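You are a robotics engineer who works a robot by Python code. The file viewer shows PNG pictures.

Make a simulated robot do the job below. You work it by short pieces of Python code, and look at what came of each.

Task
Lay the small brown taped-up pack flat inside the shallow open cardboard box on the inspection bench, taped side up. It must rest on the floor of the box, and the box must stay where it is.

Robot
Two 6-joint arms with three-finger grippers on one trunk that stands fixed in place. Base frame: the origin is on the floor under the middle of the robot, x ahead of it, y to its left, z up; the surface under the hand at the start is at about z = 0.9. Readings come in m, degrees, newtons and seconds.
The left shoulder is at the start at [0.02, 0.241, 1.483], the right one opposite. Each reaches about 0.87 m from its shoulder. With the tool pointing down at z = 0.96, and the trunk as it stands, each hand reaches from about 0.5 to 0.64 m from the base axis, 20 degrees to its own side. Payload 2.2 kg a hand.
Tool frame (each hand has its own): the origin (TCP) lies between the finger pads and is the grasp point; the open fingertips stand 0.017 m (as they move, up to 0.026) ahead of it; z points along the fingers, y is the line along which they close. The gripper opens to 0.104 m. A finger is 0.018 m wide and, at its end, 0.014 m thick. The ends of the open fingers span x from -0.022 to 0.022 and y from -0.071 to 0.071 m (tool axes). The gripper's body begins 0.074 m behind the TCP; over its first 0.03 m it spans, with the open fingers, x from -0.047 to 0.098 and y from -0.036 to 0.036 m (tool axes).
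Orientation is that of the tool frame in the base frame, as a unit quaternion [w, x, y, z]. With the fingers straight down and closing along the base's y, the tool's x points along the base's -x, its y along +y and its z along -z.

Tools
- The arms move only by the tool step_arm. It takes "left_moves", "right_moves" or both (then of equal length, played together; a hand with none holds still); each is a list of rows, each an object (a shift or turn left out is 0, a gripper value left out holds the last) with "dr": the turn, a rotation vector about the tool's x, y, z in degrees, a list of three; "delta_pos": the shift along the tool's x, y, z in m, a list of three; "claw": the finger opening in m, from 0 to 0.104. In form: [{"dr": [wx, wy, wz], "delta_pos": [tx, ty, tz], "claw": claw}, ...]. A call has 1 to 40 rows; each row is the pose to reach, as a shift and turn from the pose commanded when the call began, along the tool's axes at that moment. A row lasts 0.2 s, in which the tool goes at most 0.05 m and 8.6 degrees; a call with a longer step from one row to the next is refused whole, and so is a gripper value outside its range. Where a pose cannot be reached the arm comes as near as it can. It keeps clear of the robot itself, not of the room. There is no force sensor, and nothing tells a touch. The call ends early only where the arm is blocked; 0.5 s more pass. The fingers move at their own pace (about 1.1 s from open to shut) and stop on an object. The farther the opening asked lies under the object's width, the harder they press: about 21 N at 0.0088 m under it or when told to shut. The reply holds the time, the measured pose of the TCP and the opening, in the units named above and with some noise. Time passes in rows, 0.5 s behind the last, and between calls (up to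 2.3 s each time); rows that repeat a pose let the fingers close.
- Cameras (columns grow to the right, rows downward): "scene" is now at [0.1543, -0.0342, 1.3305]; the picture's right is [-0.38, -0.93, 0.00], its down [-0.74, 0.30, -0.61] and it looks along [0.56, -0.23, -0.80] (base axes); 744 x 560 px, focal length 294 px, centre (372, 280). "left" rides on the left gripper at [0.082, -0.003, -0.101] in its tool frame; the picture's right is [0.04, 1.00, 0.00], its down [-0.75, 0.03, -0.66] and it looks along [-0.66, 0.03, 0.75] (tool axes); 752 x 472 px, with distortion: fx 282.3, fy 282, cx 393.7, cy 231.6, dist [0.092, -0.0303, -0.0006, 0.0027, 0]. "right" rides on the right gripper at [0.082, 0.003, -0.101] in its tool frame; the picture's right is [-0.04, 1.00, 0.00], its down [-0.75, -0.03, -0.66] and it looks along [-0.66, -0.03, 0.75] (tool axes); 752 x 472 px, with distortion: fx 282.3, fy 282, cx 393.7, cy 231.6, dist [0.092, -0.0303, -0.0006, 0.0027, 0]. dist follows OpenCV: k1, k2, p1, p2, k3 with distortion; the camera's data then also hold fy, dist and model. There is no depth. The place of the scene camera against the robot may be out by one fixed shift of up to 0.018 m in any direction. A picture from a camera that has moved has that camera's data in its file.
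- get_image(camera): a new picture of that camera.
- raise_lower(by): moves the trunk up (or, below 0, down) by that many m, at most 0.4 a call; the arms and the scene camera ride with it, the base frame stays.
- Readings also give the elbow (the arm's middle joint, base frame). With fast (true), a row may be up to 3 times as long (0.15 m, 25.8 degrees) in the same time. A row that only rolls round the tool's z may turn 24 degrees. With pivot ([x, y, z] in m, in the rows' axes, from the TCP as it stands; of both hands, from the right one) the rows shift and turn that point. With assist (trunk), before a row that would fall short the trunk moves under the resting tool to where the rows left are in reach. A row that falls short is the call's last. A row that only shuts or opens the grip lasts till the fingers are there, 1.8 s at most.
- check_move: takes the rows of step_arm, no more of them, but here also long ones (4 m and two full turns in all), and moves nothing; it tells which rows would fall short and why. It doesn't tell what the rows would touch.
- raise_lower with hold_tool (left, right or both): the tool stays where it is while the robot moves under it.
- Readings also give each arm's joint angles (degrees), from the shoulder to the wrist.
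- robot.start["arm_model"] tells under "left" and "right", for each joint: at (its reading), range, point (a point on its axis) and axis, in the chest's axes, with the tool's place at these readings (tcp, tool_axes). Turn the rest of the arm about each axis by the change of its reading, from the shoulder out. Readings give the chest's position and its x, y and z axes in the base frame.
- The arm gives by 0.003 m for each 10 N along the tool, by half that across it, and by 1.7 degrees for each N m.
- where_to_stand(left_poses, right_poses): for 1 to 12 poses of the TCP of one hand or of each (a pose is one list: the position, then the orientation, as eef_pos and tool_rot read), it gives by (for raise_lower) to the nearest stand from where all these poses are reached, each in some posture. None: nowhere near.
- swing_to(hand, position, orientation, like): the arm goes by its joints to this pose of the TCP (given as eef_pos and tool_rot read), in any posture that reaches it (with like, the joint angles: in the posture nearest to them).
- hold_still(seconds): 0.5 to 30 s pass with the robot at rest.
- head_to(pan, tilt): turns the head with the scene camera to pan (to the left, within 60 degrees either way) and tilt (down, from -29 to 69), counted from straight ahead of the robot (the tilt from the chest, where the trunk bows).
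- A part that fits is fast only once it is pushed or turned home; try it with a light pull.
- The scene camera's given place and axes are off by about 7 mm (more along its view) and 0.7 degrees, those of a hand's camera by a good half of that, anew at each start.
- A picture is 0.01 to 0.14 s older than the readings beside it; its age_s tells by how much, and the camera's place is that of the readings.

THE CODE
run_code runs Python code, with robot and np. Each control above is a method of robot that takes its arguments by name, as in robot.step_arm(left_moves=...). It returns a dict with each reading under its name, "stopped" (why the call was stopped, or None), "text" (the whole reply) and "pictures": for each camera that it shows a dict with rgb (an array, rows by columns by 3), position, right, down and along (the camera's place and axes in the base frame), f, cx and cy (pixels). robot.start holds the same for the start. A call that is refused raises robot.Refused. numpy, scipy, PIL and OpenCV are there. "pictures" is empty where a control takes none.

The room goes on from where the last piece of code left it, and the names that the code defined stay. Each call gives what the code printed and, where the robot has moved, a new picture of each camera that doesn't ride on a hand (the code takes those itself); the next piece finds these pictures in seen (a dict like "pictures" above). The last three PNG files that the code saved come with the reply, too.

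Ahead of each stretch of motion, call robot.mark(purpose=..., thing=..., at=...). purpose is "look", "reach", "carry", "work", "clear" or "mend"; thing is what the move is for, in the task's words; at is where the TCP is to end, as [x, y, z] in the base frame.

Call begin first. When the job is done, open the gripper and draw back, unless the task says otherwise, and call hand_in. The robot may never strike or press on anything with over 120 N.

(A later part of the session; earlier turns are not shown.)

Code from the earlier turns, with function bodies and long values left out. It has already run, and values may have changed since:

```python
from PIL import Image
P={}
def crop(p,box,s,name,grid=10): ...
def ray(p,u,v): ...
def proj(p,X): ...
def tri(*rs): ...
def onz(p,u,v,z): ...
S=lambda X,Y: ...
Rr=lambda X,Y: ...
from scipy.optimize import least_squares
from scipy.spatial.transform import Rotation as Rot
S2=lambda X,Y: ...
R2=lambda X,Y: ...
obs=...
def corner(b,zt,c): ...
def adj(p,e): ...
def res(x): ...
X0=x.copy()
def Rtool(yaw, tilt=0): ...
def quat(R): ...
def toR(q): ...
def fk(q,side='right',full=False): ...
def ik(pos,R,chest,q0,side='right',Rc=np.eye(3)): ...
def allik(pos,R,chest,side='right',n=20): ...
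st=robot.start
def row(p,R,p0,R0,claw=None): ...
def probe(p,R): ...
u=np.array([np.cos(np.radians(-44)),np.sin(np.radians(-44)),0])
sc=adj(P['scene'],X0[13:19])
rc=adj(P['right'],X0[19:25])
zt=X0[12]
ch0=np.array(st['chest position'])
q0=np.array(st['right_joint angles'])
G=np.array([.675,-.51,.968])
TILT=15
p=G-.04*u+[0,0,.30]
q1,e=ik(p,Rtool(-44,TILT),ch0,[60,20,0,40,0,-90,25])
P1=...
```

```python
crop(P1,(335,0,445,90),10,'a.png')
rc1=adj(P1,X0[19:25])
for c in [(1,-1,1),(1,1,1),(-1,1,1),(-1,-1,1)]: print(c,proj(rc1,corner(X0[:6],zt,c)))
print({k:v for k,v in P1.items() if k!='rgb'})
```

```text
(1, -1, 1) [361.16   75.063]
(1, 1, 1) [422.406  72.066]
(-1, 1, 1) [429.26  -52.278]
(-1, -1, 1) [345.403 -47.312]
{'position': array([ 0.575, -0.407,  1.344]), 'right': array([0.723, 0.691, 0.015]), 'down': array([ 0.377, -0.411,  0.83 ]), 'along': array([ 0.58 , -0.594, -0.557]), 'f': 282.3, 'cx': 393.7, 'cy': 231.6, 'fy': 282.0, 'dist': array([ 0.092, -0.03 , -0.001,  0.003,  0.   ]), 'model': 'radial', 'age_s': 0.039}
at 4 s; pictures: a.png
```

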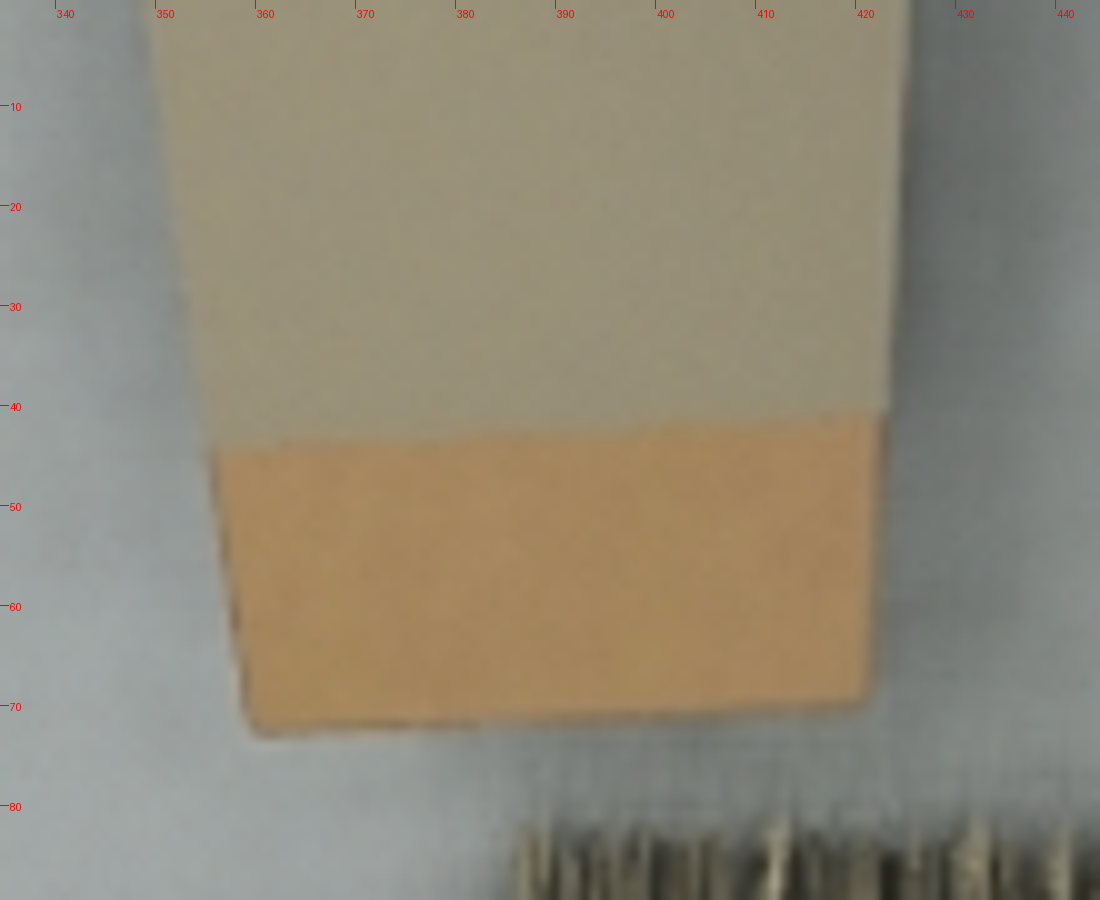

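```python
def adjc(p,e):
    q=dict(p); A=np.array([p['right'],p['down'],p['along']]).T
    U,_,Vt=np.linalg.svd(A); A=U@Vt
    q['position']=p['position']+A@e[:3]
    B=A@Rot.from_rotvec(e[3:6]).as_matrix()
    q['right'],q['down'],q['along']=B.T
    return q
PICS={'scene':('s',P['scene']),'right':('r',P['right']),'r1':('r',P1)}
A1=lambda X,Y:(335+X/10-.5,Y/10-.5)
obs+=[('r1','pack',(1,-1,1),A1(250,738)),('r1','pack',(1,1,1),A1(872,708))]
def camsof(x):
    out={}
    for i,(k,(t,p)) in enumerate(PICS.items()):
        out[k]=adjc(adjc(p,x[13:19] if t=='s' else x[19:25]),x[25+6*i:31+6*i])
    return out
def fit(x0):
    def res(x):
        cams=camsof(x); r=[]
        for cam,o,c,uv in obs:
            X=corner(x[0:6] if o=='pack' else x[6:12],x[12],c)
            r+=list((proj(cams[cam],X)-uv)/0.5)
        r+=list(x[13:16]/0.009)+list(x[16:19]/np.radians(.5))+list(x[19:22]/0.0025)+list(x[22:25]/np.radians(.3))
        e=x[25:].reshape(-1,6); r+=list((e[:,:3]/.0006).ravel())+list((e[:,3:]/np.radians(.1)).ravel())
        return np.array(r)
    x0=np.r_[x0,np.zeros(25+6*len(PICS)-len(x0))]
    s=least_squares(res,x0,x_scale=0.01); x=s.x
    sd=np.sqrt(np.diag(np.linalg.inv(s.jac.T@s.jac)))
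    np.set_printoptions(precision=4)
    print('pack',x[:6],np.degrees(x[2]),sd[:6]);print('box',x[6:12],np.degrees(x[8]),sd[6:12]);print('zt',x[12],sd[12]);print(x[13:19],x[19:25]);print('rms',np.sqrt(np.mean(s.fun**2)),np.abs(s.fun).max())
    return x
X1=fit(X0[:13])
robot.mark(purpose='reach',thing='small brown taped-up pack',at=[0.647,-0.481,1.04])
r=robot.raise_lower(by=-0.23); print(r['text'])
P2=robot.get_image(camera='right')['pictures']['right']; Image.fromarray(P2['rgb']).save('r.png')
```

```text
pack [ 0.6705 -0.5078 -0.7705  0.1099  0.079   0.0681] -44.147559506150955 [0.0028 0.0023 0.0058 0.001  0.0007 0.0008]
box [ 0.4842 -0.2129 -0.6776  0.1587  0.1179  0.05  ] -38.82496644427341 [0.0028 0.0035 0.0046 0.0014 0.0013 0.0008]
zt 0.9006394094166823 0.00414831386273972
[-0.0075  0.0008  0.015   0.0005 -0.0056  0.0069] [ 0.0001 -0.0004 -0.0015 -0.0046  0.0009 -0.0018]
rms 0.47452232505267 1.6692130825511688
time: 7.6
left_eef_pos: [0.6155, 0.2409, 0.8338]
left_tool_rot: [0.0, 0.0, 1.0, -0.001]
left_width: 0.1038
left_joint angles: [47.9, 0.0, 0.0, 51.1, 0.0, -97.0, 0.0]
left_elbow: [0.2985, 0.2404, 1.0411]
right_eef_pos: [0.6457, -0.4825, 1.0385]
right_tool_rot: [0.122, 0.372, 0.919, -0.051]
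right_width: 0.1041
right_joint angles: [62.4, 21.7, 0.0, 55.9, 3.8, -104.3, 27.6]
right_elbow: [0.3188, -0.3682, 1.1237]
trunk travel left (down, up): [-0.445, 0.297]
chest position: [0.01, 0.0003, 1.2561]
chest axes: [[0.9994, 0.0, -0.0359], [0.0, 1.0, 0.0001], [0.0359, -0.0001, 0.9994]]
head pan, tilt: [-22.2, 52.7]
at 8 s; pictures: scene, r.png
```

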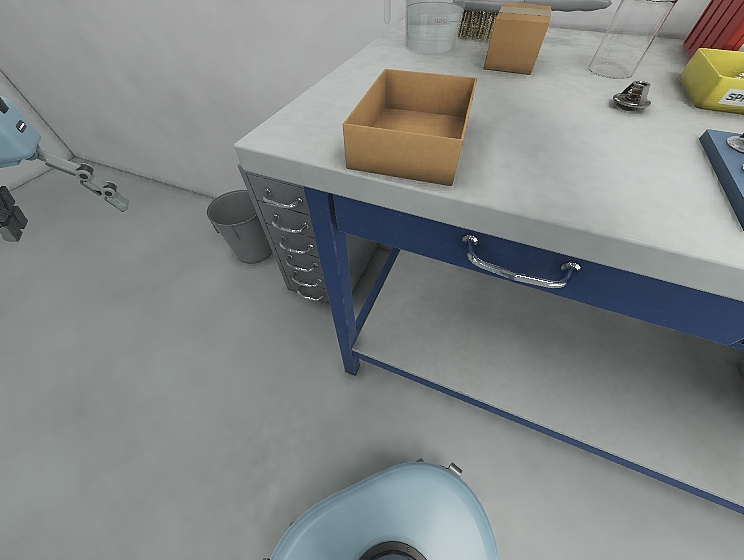

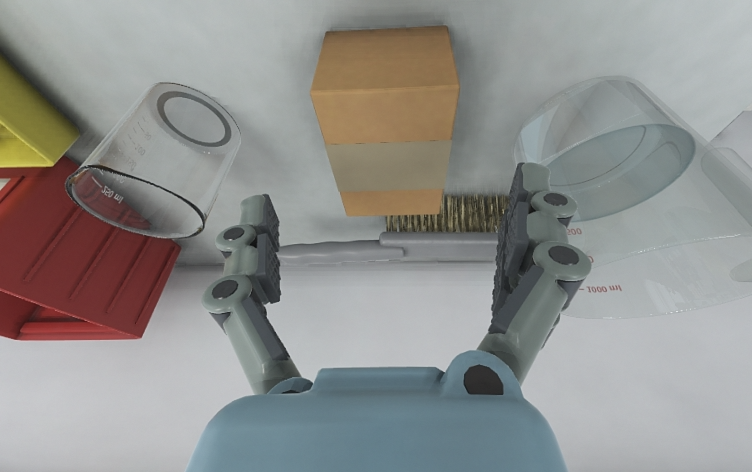

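```python
S3=seen['scene']
crop(P2,(295,15,475,225),5,'a.png')
crop(S3,(335,60,485,195),7,'b.png')
crop(S3,(475,0,565,85),10,'c.png')
print({k:v for k,v in S3.items() if k!='rgb'})
```

```text
{'position': array([ 0.1571, -0.0342,  1.1006]), 'right': array([-0.3779, -0.9258,  0.0001]), 'down': array([-0.7368,  0.3007, -0.6056]), 'along': array([ 0.5606, -0.2289, -0.7958]), 'f': 293.9, 'cx': 372.0, 'cy': 280.0, 'age_s': 0.026}
at 8 s; pictures: a.png, b.png, c.png
```

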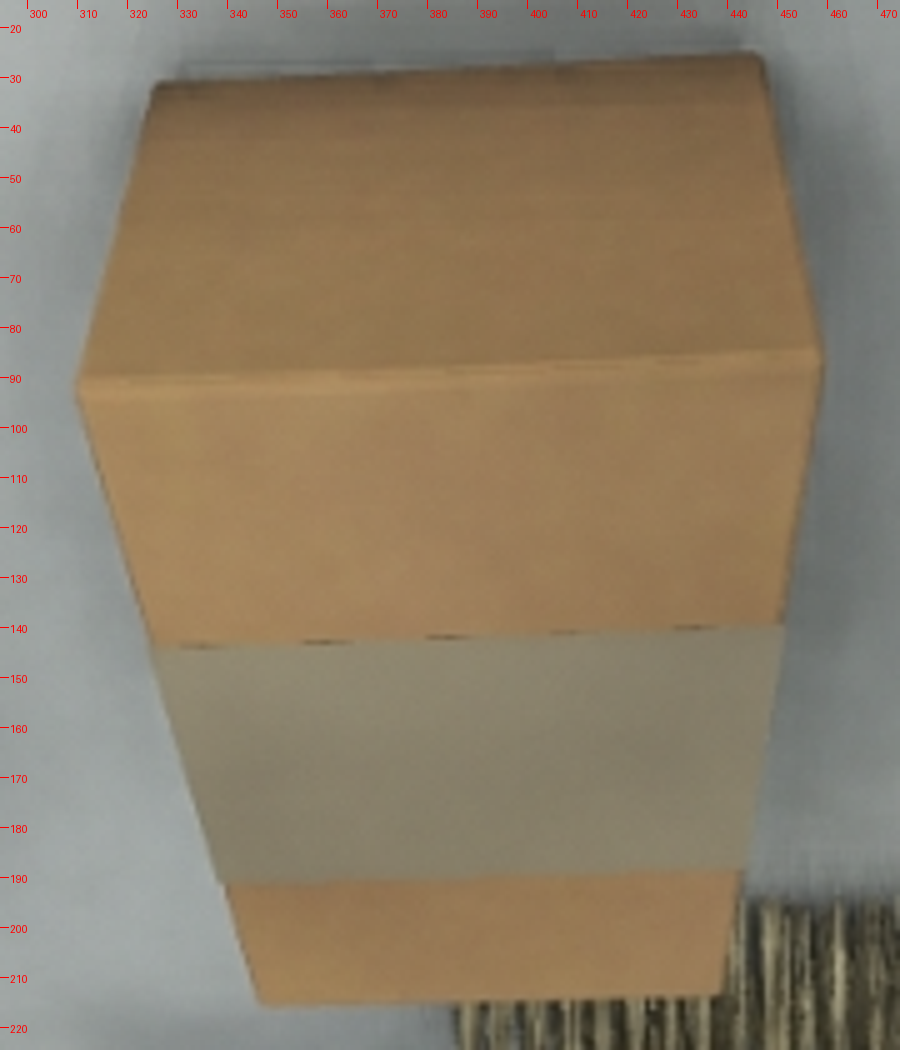

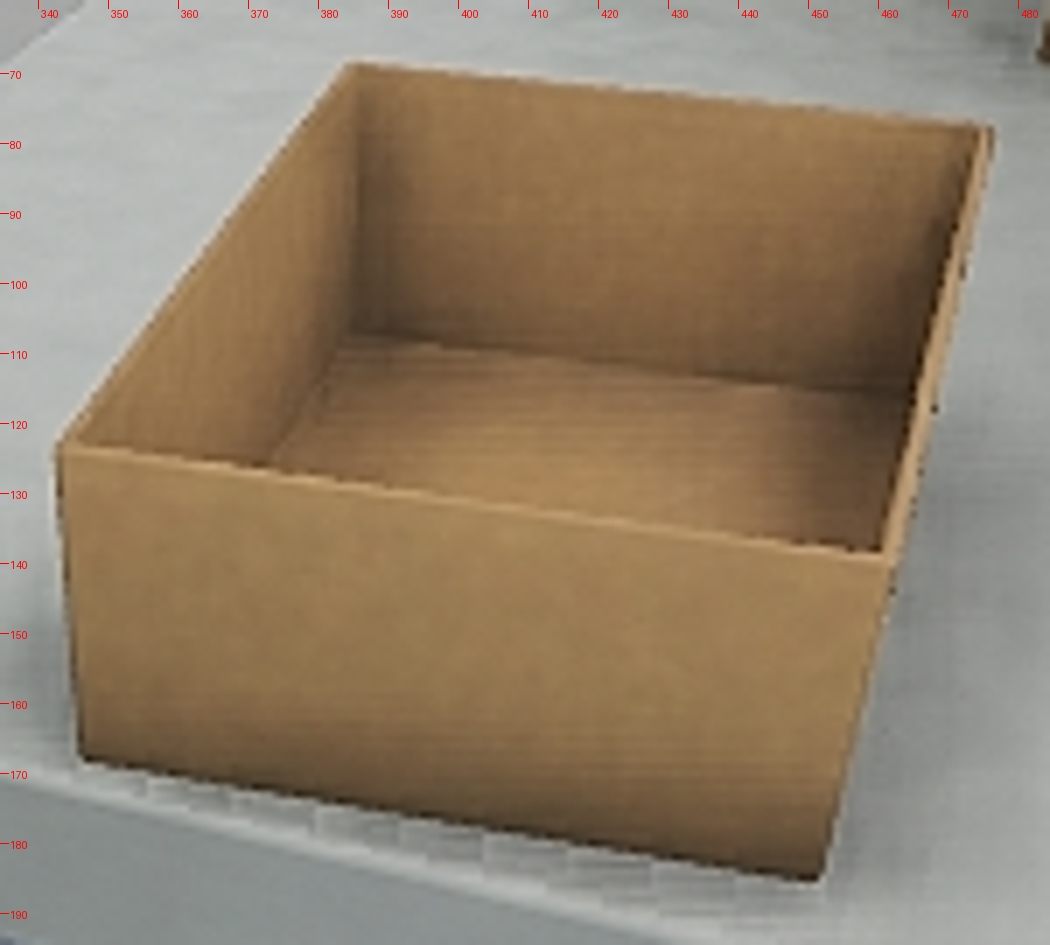

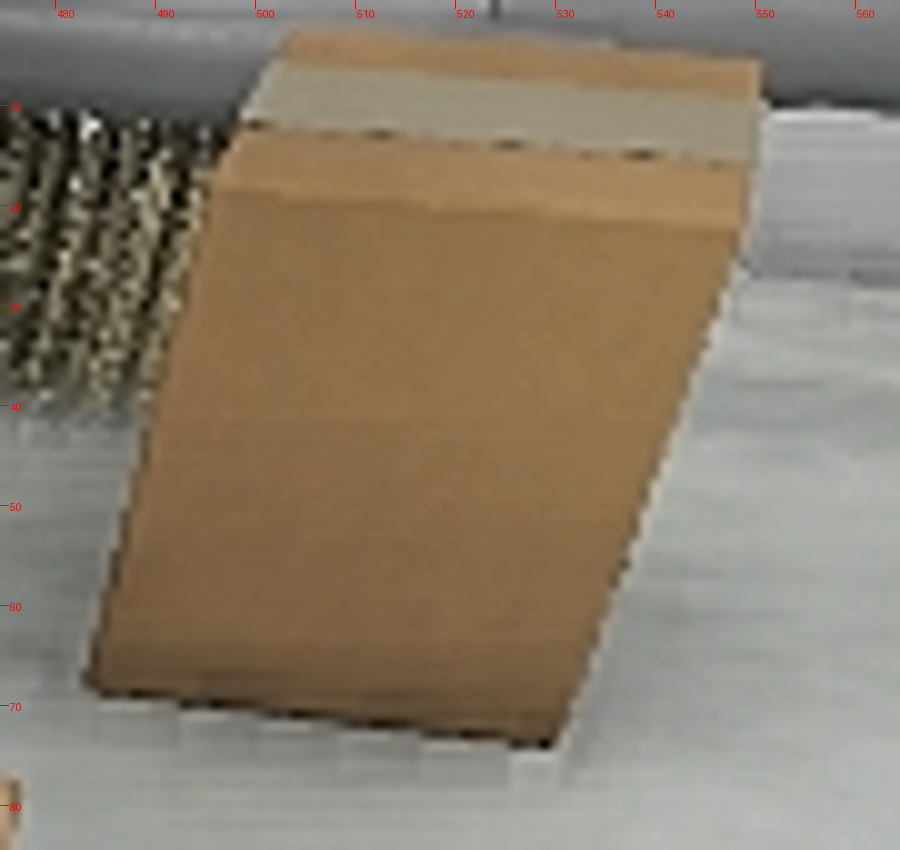

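```python
PICS['r2']=('r',P2); PICS['s3']=('s',S3)
mk=lambda x0,y0,s:(lambda X,Y:(x0+X/s-.5,y0+Y/s-.5))
a=mk(295,15,5); b=mk(335,60,7); c=mk(475,0,10)
obs+=[('r2','pack',(-1,-1,0),a(153,82)),('r2','pack',(-1,1,0),a(762,51)),('r2','pack',(-1,-1,1),a(73,390)),('r2','pack',(-1,1,1),a(826,356)),('r2','pack',(1,-1,1),a(257,1008)),('r2','pack',(1,1,1),a(722,997)),
('s3','box',(-1,1,0),b(80,761)),('s3','box',(-1,-1,0),b(823,884)),('s3','box',(-1,1,1),b(54,446)),('s3','box',(-1,-1,1),b(895,564)),('s3','box',(1,1,1),b(346,61)),('s3','box',(1,-1,1),b(996,125)),
('s3','pack',(-1,1,0),c(81,692)),('s3','pack',(-1,-1,0),c(558,751)),('s3','pack',(-1,1,1),c(210,187)),('s3','pack',(-1,-1,1),c(746,231)),('s3','pack',(1,1,1),c(290,29)),('s3','pack',(1,-1,1),c(765,60))]
X2=fit(X1)
cams=camsof(X2)
# box floor: far inner floor edge in s3
bx=X2[6:12]; zt=X2[12]
ub=np.array([np.cos(bx[2]),np.sin(bx[2]),0]); vb=np.array([-ub[1],ub[0],0])
def onplane(p,uv,P0,n):
    o,d=ray(p,*uv); return o+d*((P0-o)@n)/(d@n)
C=np.array([bx[0],bx[1],zt])
for uv in [b(400,338),b(650,367),b(880,392)]:
    print('floor h',onplane(cams['s3'],uv,C+ub*(bx[3]/2-.003),ub)[2]-zt)
for uv in [b(882,551),b(76,441),b(981,131),b(356,68)]:
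    X=onz(cams['s3'],*uv,zt+bx[5])-C; print('inner',X@ub,X@vb)
crop(P2,(190,140,610,340),3,'a.png',20)
```

```text
pack [ 0.6681 -0.5062 -0.767   0.1097  0.0792  0.0683] -43.944916025377154 [0.002  0.0019 0.0041 0.0008 0.0005 0.0005]
box [ 0.4827 -0.2114 -0.68    0.1588  0.1187  0.0497] -38.9610756589879 [0.0022 0.0026 0.004  0.0009 0.0007 0.0004]
zt 0.898964139496728 0.002876888188157389
[-0.0092  0.0019  0.014  -0.0023 -0.0039  0.0074] [ 0.0014 -0.001  -0.0015 -0.001   0.0001 -0.0032]
rms 0.5646319858503016 2.180796874647399
floor h 0.003666311301432912
floor h 0.003963200221232421
floor h 0.004528373120464946
inner -0.07685182492370964 -0.05711971697069898
inner -0.07664020769547743 0.05721134796152115
inner 0.07527490545497645 -0.05767463823211432
inner 0.07585451632839216 0.05642348120748548
at 8 s; pictures: a.png
```

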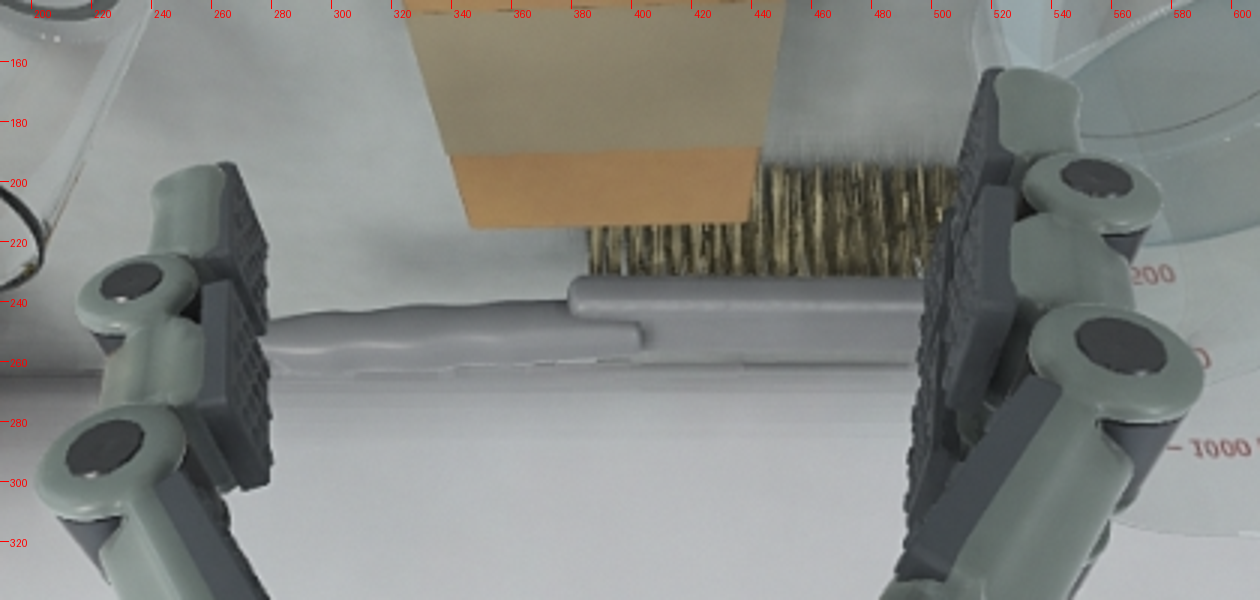

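```python
def crop2(p,box,s,name):
    q=dict(p); im=p['rgb'].astype(float); sub=im[box[1]:box[3],box[0]:box[2]]
    lo,hi=np.percentile(sub,[3,99]); q['rgb']=np.clip((im-lo)/(hi-lo)*255,0,255).astype(np.uint8); crop(q,box,s,name,20)
crop2(P1,(440,0,660,170),5,'a.png'); crop2(P2,(470,60,752,350),4,'b.png'); crop2(P['scene'],(370,70,480,175),9,'c.png')
# fingertip check
r_=r; pT=np.array(r['right_eef_pos']); RT=toR(r['right_tool_rot'])
for t in [(.009,-.052,.017),(.022,.052,.017),(-.009,-.052,.017)]: print(t,proj(cams['r2'],pT+RT@np.array(t)),proj(P2,pT+RT@np.array(t)))
```

```text
(0.009, -0.052, 0.017) [280.7902 190.576 ] [283.9482 190.1693]
(0.022, 0.052, 0.017) [502.9014 158.8069] [508.5765 157.175 ]
(-0.009, -0.052, 0.017) [291.2136 219.478 ] [294.2611 219.3701]
at 8 s; pictures: a.png, b.png, c.png
```

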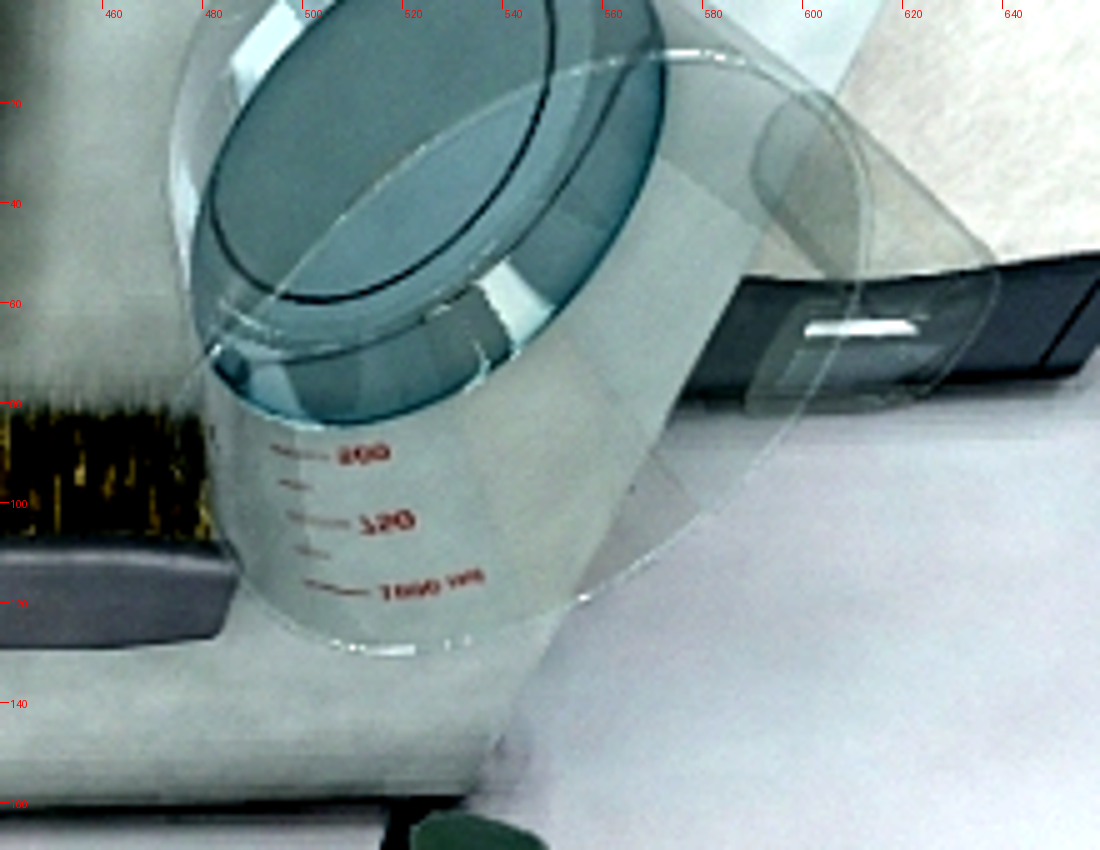

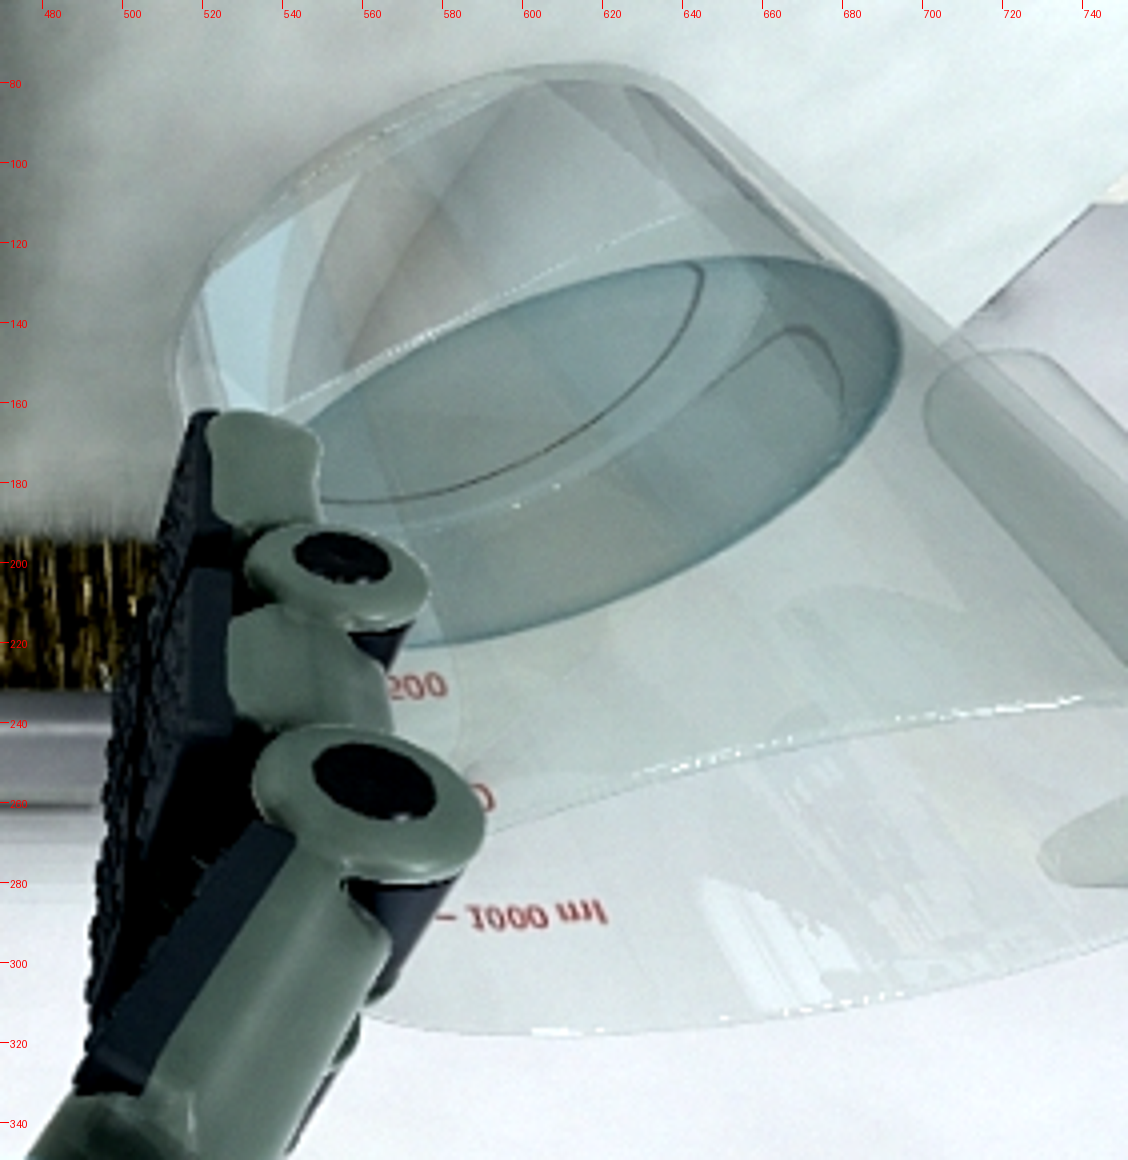

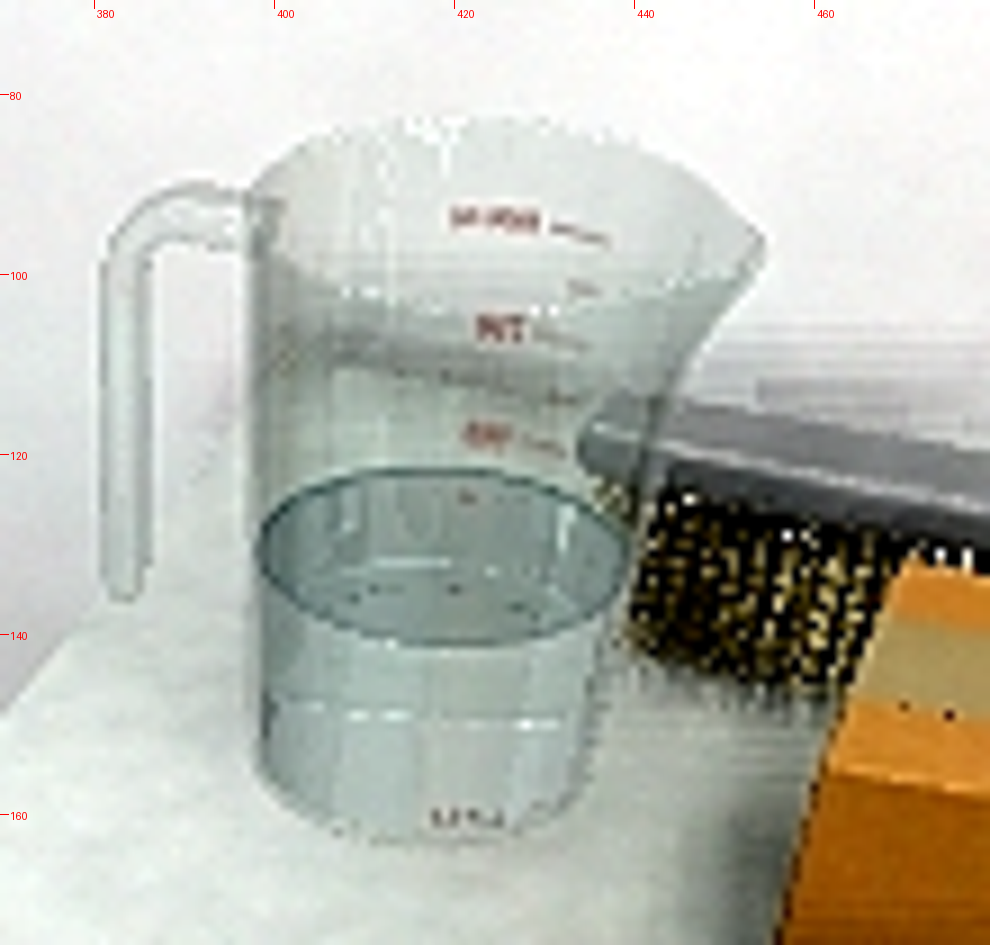

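```python
pk_=X2[:6]; up=np.array([np.cos(pk_[2]),np.sin(pk_[2]),0]); vp=np.array([-up[1],up[0],0]); PC=np.array([pk_[0],pk_[1],zt])
sp,e=tri(ray(cams['scene'],454.6,96.2),ray(cams['r1'],474.5,82)); print('spout',sp,e,(sp-PC)@up,(sp-PC)@vp)
crop(P2,(195,180,295,330),7,'a.png'); crop(P2,(480,150,600,320),6,'b.png')
def intool(uv,x):
    o,d=ray(P2,*uv); o=RT.T@(o-pT); d=RT.T@d; return o+d*(x-o[0])/d[0]
for n,uv in [('tip pad',(267,194)),('tip back',(241,200)),('dist pad top',(262,225)),('disc1',(233,233)),('mid pad low',(264,234)),('mid pad top',(262,271)),('disc2',(224,289))]: print(n,intool(uv,.009))
for n,uv in [('tip pad',(517,163)),('tip back',(548,168)),('dist pad top',(518,192)),('disc1',(555,199)),('mid pad low',(517,202)),('mid pad top',(516,243)),('disc2',(563,254))]: print(n,intool(uv,.022))
```

```text
spout [ 0.7503 -0.4624  1.0474] [np.float64(0.00010936379655994267), np.float64(0.00010936379655977576)] 0.028758206822227506 0.0885169223879846
tip pad [ 0.009  -0.0591  0.014 ]
tip back [ 0.009  -0.0693  0.0094]
dist pad top [ 0.009  -0.0532 -0.0093]
disc1 [ 0.009  -0.063  -0.0139]
mid pad low [ 0.009  -0.0504 -0.015 ]
mid pad top [ 0.009  -0.0443 -0.0346]
disc2 [ 0.009  -0.0537 -0.0418]
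tip pad [0.022  0.0538 0.0114]
tip back [0.022  0.0642 0.006 ]
dist pad top [ 0.022   0.0474 -0.0104]
disc1 [ 0.022   0.0581 -0.0157]
mid pad low [ 0.022   0.0451 -0.0167]
mid pad top [ 0.022   0.0382 -0.0375]
disc2 [ 0.022   0.0493 -0.0424]
at 8 s; pictures: a.png, b.png
```

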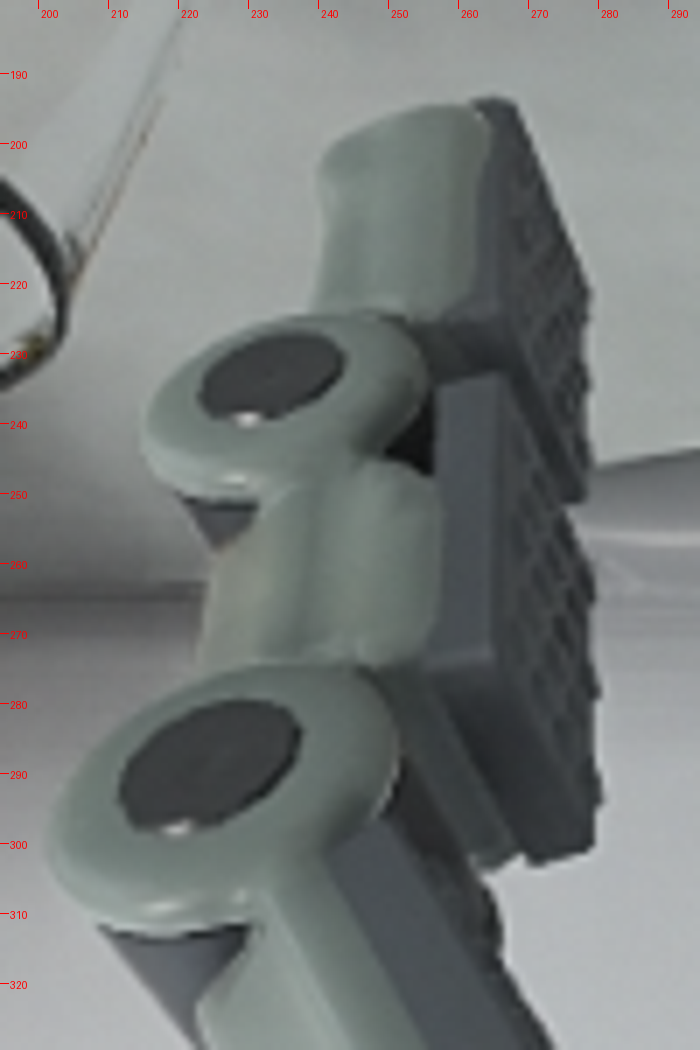

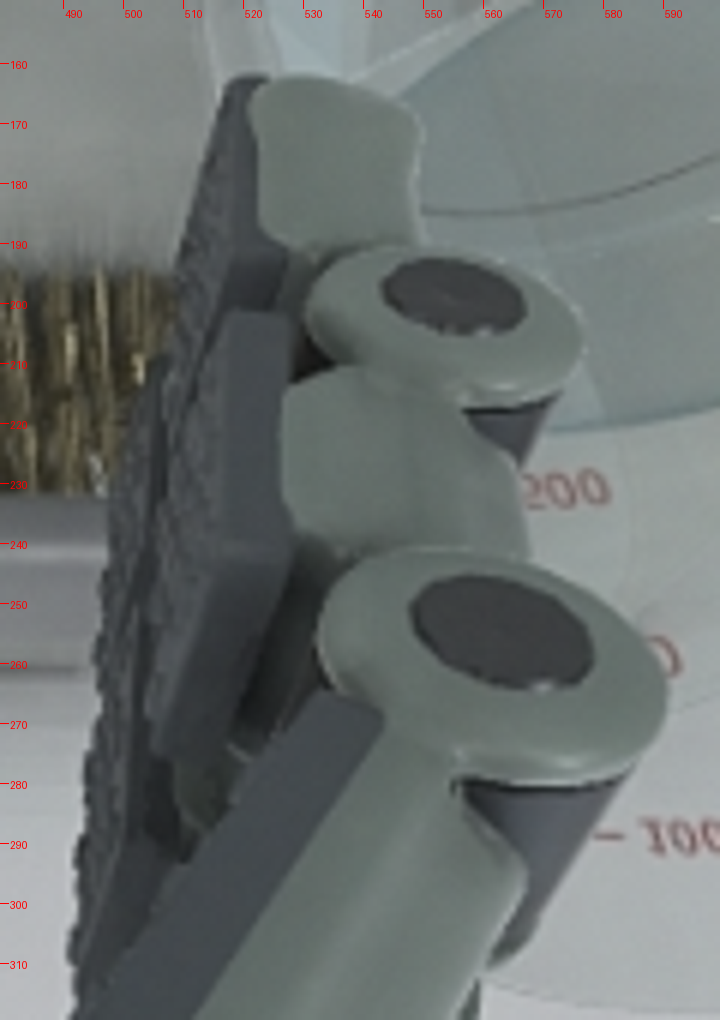

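```python
def path(wps,p0,R0,n,claw=None,ease=True):
    # smooth Bezier through control points; orientation slerp to last
    pts=[np.array(p0)]+[np.array(w) for w in wps[0]]; R1=wps[1]
    rv=Rot.from_matrix(R0.T@R1).as_rotvec(); rows=[];poses=[]
    for i in range(1,n+1):
        t=i/n; s=(0.5*(3*t*t-2*t**3)+0.5*(1-(1-t)**2)) if ease else t
        Q=[p.copy() for p in pts]
        while len(Q)>1: Q=[(1-s)*a+s*b for a,b in zip(Q[:-1],Q[1:])]
        Rm=R0@Rot.from_rotvec(rv*min(1,s*1.15)).as_matrix()
        rows.append(row(Q[0],Rm,p0,R0,claw)); poses.append(Q[0])
    return rows,poses
top=zt+pk_[5]
Gp=PC-0.003*up+0.001*vp; Gp[2]=top+0.004
Rg=Rtool(np.degrees(pk_[2]),TILT)
cp=(pT+np.array([.6462,-.4822,1.038]))/2; cR=Rtool(-44,TILT)
print(Gp,cp,np.degrees(Rot.from_matrix(cR.T@RT).as_rotvec()))
rows,ps=path(([Gp+[0,0,.045]-.004*up,Gp],Rg),cp,cR,7)
print(np.array(ps))
ck=robot.check_move(right_moves=rows); print(ck['text'])
if not ck.get('right hand would fall short') or 'none' in str(ck.get('right hand would fall short')).lower():
    robot.mark(purpose='reach',thing='small brown taped-up pack',at=[float(v) for v in Gp])
    r=robot.step_arm(right_moves=rows); print(r['text']); cp,cR=Gp.copy(),Rg
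    P3=robot.get_image(camera='right')['pictures']['right']; Image.fromarray(P3['rgb']).save('r.png')
```

```text
[ 0.6667 -0.5034  0.9712] [ 0.646  -0.4824  1.0383] [ 0.1897 -0.1927  0.05  ]
[[ 0.6513 -0.4878  1.0306]
 [ 0.6564 -0.4931  1.0204]
 [ 0.6607 -0.4974  1.0082]
 [ 0.6637 -0.5005  0.9953]
 [ 0.6656 -0.5023  0.9834]
 [ 0.6664 -0.5031  0.9746]
 [ 0.6667 -0.5034  0.9712]]
every row is in reach
time: 9.9
left_eef_pos: [0.6151, 0.2418, 0.833]
left_tool_rot: [-0.001, 0.0, 1.0, -0.001]
left_width: 0.1038
left_joint angles: [47.9, 0.0, 0.0, 51.0, 0.0, -96.9, 0.0]
left_elbow: [0.2985, 0.2404, 1.0411]
right_eef_pos: [0.6668, -0.5026, 0.9722]
right_tool_rot: [0.122, 0.372, 0.919, -0.051]
right_width: 0.1041
right_joint angles: [64.6, 21.4, 0.0, 38.9, 2.9, -89.4, 26.3]
right_elbow: [0.3273, -0.3684, 1.134]
right joints allow a turn about the tool's z of: [140.0, -190.0]
trunk travel left (down, up): [-0.445, 0.297]
chest position: [0.0101, 0.0003, 1.256]
chest axes: [[0.9994, 0.0, -0.036], [0.0, 1.0, 0.0001], [0.036, -0.0001, 0.9994]]
head pan, tilt: [-22.2, 52.7]
at 10 s; pictures: scene, r.png
```

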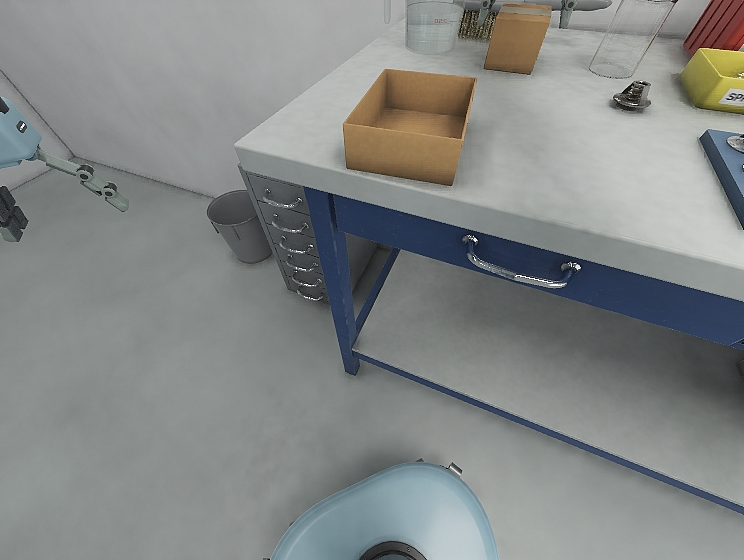

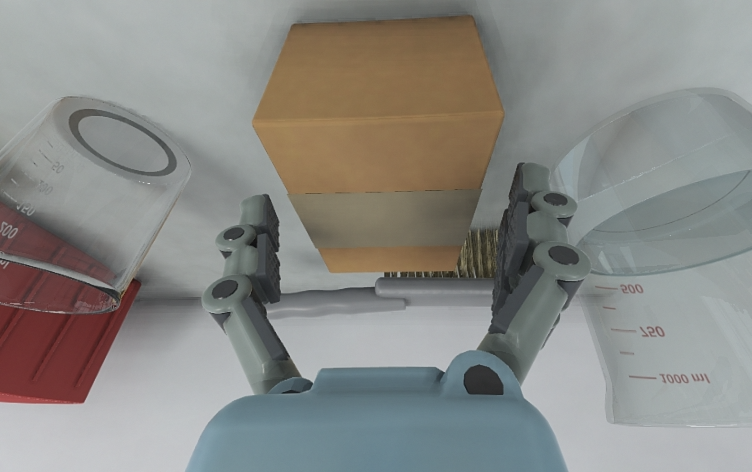

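```python
S4=seen['scene']
crop(S4,(465,0,590,80),9,'a.png')
crop(P3,(230,5,530,285),4,'b.png',20)
rc3=adjc(P3,X2[19:25])
for c in [(-1,-1,0),(-1,1,0),(-1,-1,1),(-1,1,1),(1,-1,1),(1,1,1)]: print(c,proj(rc3,corner(X2[:6],zt,c)))
pT=np.array(r['right_eef_pos']); RT=toR(r['right_tool_rot'])
s4=adjc(S4,X2[13:19])
for t in [(.009,-.058,.017),(.022,.058,.017),(-.022,.058,.017)]: print(t,proj(s4,pT+RT@np.array(t)),pT+RT@np.array(t))
```

```text
(-1, -1, 0) [294.3511  24.0299]
(-1, 1, 0) [475.6959  14.6247]
(-1, -1, 1) [256.1514 122.2342]
(-1, 1, 1) [508.8202 112.5149]
(1, -1, 1) [332.865  271.8627]
(1, 1, 1) [456.3269 269.3326]
(0.009, -0.058, 0.017) [557.2348  26.6243] [ 0.6234 -0.5413  0.9536]
(0.022, 0.058, 0.017) [482.9522  25.0307] [ 0.6951 -0.4493  0.9499]
(-0.022, 0.058, 0.017) [488.7048  10.2693] [ 0.7256 -0.4788  0.9614]
at 10 s; pictures: a.png, b.png
```

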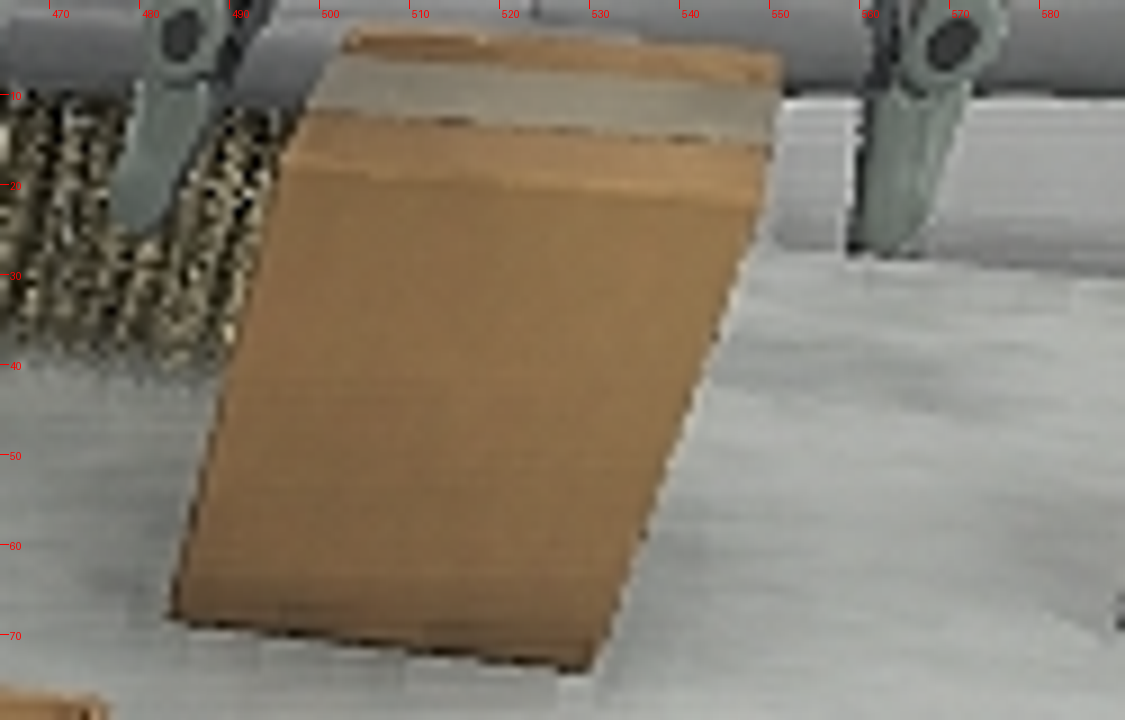

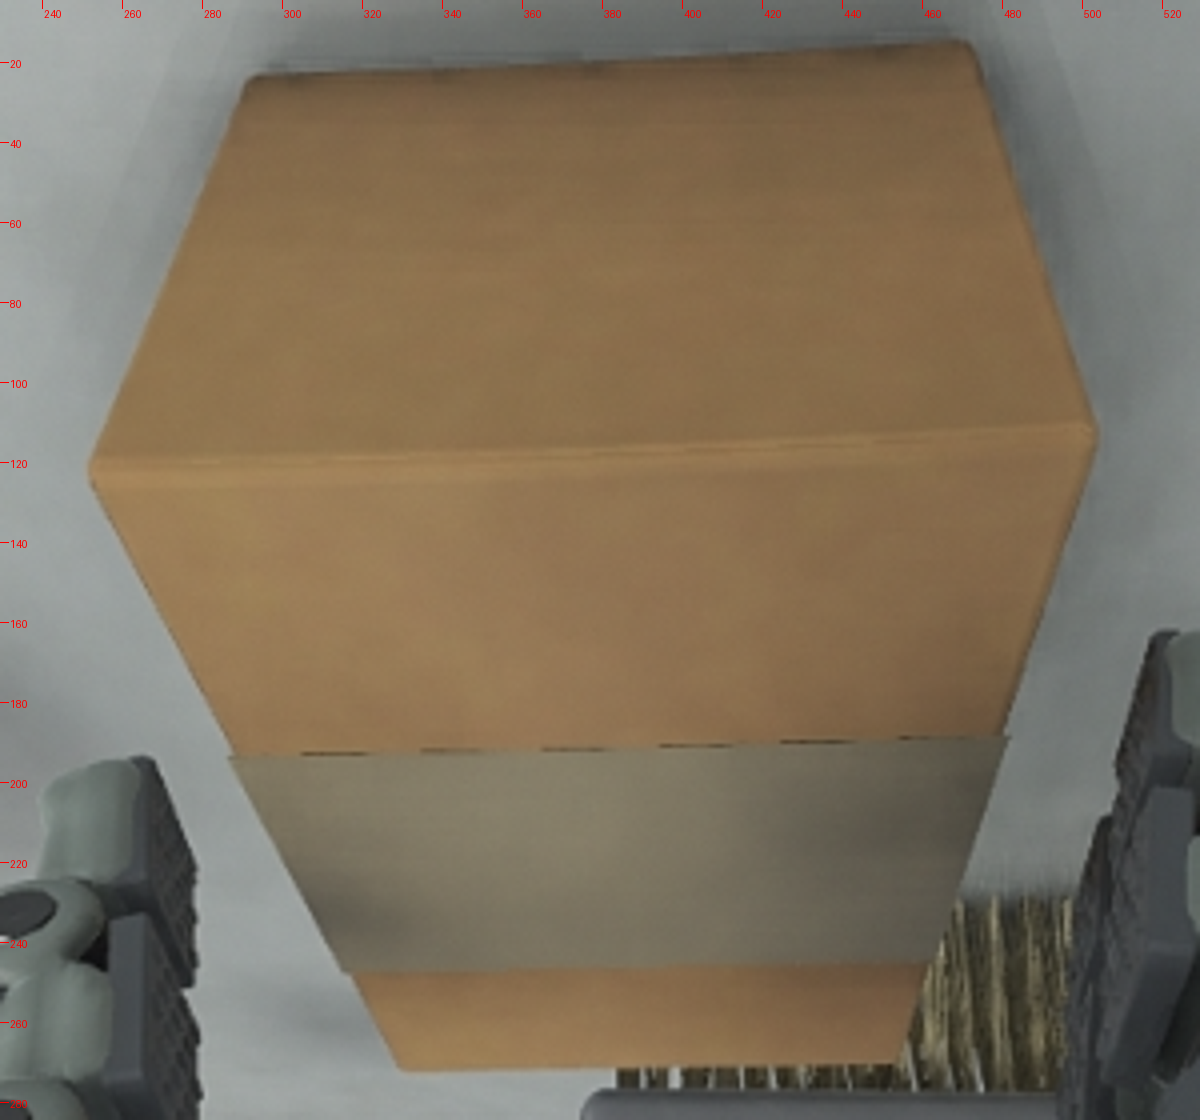

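```python
robot.mark(purpose='reach',thing='small brown taped-up pack',at=[float(v) for v in Gp])
r=robot.step_arm(right_moves=[{'claw':0.062}]); print(r['text'])
P4=robot.get_image(camera='right')['pictures']['right']; Image.fromarray(P4['rgb']).save('r.png')
S5=robot.get_image(camera='scene')['pictures']['scene']; crop(S5,(465,0,590,80),9,'a.png')
```

```text
time: 10.7
left_eef_pos: [0.615, 0.2418, 0.833]
left_tool_rot: [-0.001, 0.0, 1.0, -0.001]
left_width: 0.1038
left_joint angles: [47.9, 0.0, 0.0, 51.1, 0.0, -96.9, 0.0]
left_elbow: [0.3001, 0.2428, 1.0369]
right_eef_pos: [0.6664, -0.5029, 0.9699]
right_tool_rot: [0.121, 0.372, 0.919, -0.049]
right_width: 0.081
right_joint angles: [64.6, 21.6, 0.0, 38.9, 3.3, -89.5, 26.3]
right_elbow: [0.3249, -0.3677, 1.1359]
right joints allow a turn about the tool's z of: [140.0, -190.0]
trunk travel left (down, up): [-0.445, 0.297]
chest position: [0.01, 0.0003, 1.256]
chest axes: [[0.9994, -0.0001, -0.036], [0.0001, 1.0, 0.0001], [0.036, -0.0001, 0.9994]]
head pan, tilt: [-22.2, 52.7]
at 11 s; pictures: scene, r.png, a.png
```

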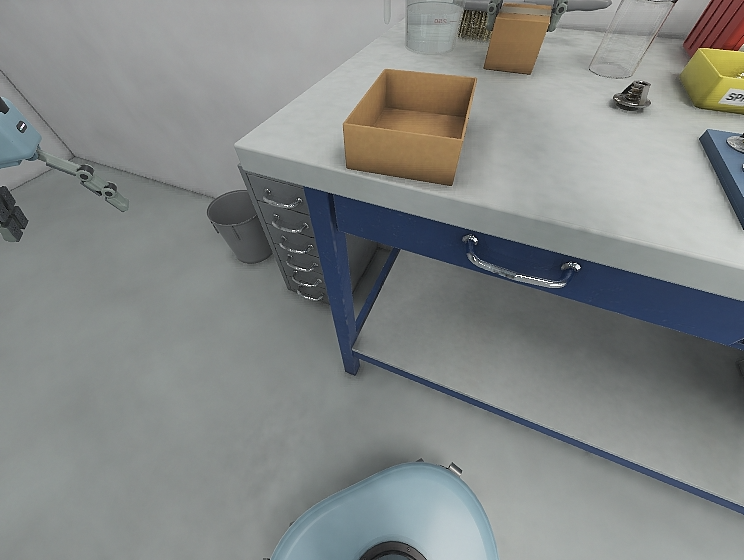

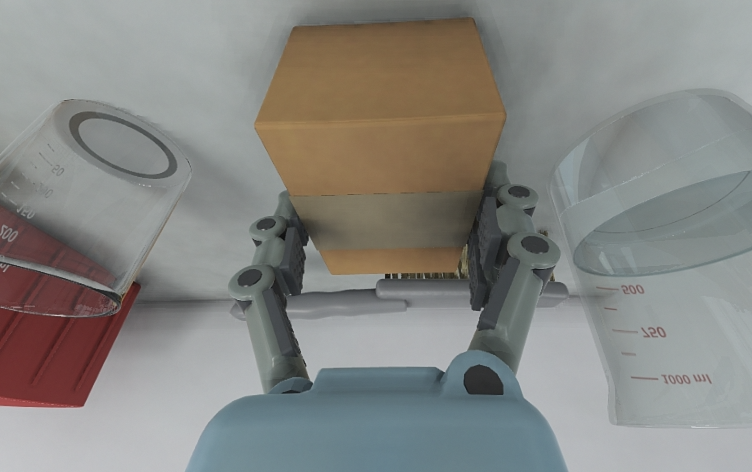

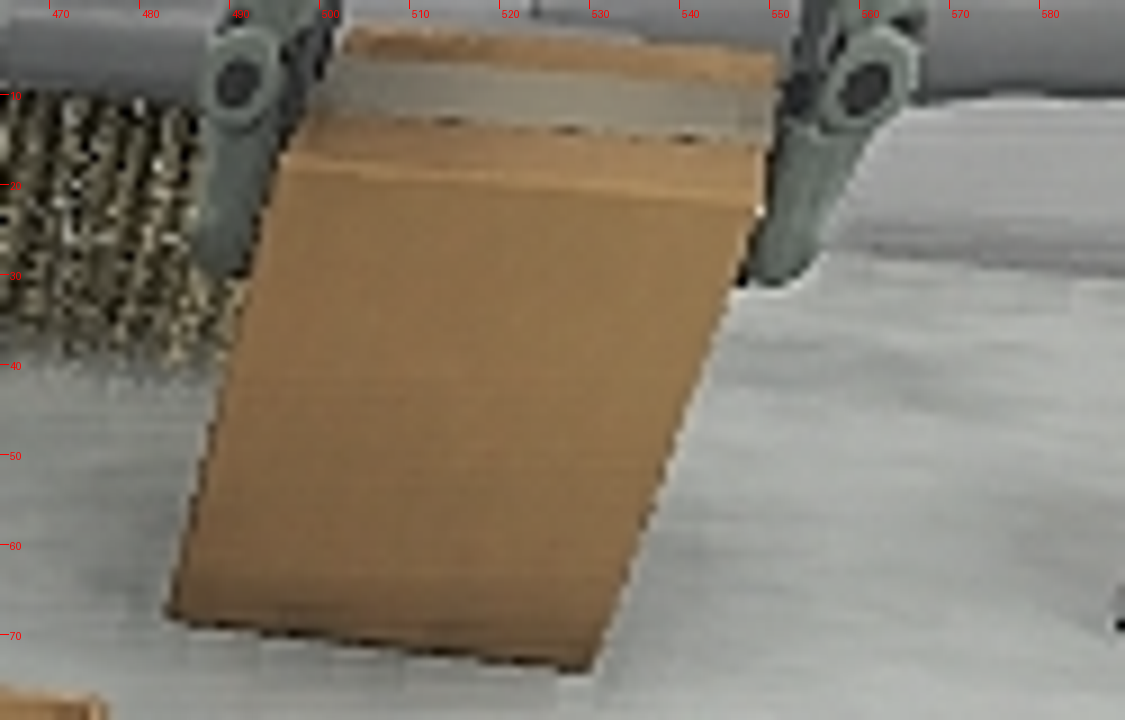

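```python
GRz=0.9705  # TCP height with the pack resting on the bench
Mp=np.array([.610,-.428,1.02]); Rm_=Rtool(-42,TILT)
chl=np.array(r['chest position']); Rcl=np.array(r['chest axes']).T
print(ik(Mp,Rm_,chl,r['right_joint angles'],Rc=Rcl)); print(ik(Mp,Rm_,ch0+[0,0,.03],r['right_joint angles']))
rows,ps=path(([cp+[0,0,.04],cp+[0,0,.05]-.04*up,Mp],Rm_),cp,cR,8)
print(np.array(ps))
ck=robot.check_move(right_moves=rows); print(ck['text'])
if 'every row is in reach' in ck['text']:
    robot.mark(purpose='carry',thing='small brown taped-up pack',at=[float(v) for v in Mp])
    r=robot.step_arm(right_moves=rows); print(r['text']); cp,cR=Mp.copy(),Rm_
    P5=robot.get_image(camera='right')['pictures']['right']; Image.fromarray(P5['rgb']).save('r.png')
```

```text
(array([  51.4209,   19.3022,    0.    ,   74.859 ,    5.7586, -112.3825,   31.3797]), np.float64(6.022464893533368e-09))
(array([ 41.2383,  14.6277,   0.    ,  42.504 ,   2.8893, -72.0575,  32.861 ]), np.float64(1.428598938470486e-14))
[[ 0.6651 -0.5018  0.9862]
 [ 0.6598 -0.4962  0.9994]
 [ 0.6511 -0.4863  1.0094]
 [ 0.6402 -0.4728  1.0157]
 [ 0.6289 -0.4574  1.0189]
 [ 0.6191 -0.4429  1.02  ]
 [ 0.6124 -0.4321  1.0201]
 [ 0.61   -0.428   1.02  ]]
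every row is in reach
time: 12.9
left_eef_pos: [0.6154, 0.2415, 0.8328]
left_tool_rot: [-0.001, 0.0, 1.0, 0.0]
left_width: 0.1038
left_joint angles: [47.9, 0.0, 0.0, 51.1, 0.0, -96.9, 0.0]
left_elbow: [0.3001, 0.2428, 1.0369]
right_eef_pos: [0.6094, -0.4267, 1.0194]
right_tool_rot: [0.124, 0.358, 0.924, -0.048]
right_width: 0.081
right_joint angles: [51.2, 19.1, 0.0, 75.5, 5.4, -112.7, 31.8]
right_elbow: [0.2944, -0.3534, 1.0648]
right joints allow a turn about the tool's z of: [140.0, -200.0]
trunk travel left (down, up): [-0.445, 0.297]
chest position: [0.0092, -0.0003, 1.2556]
chest axes: [[0.9993, 0.0, -0.0365], [0.0, 1.0, 0.0005], [0.0365, -0.0005, 0.9993]]
head pan, tilt: [-22.2, 52.7]
at 13 s; pictures: scene, r.png
```

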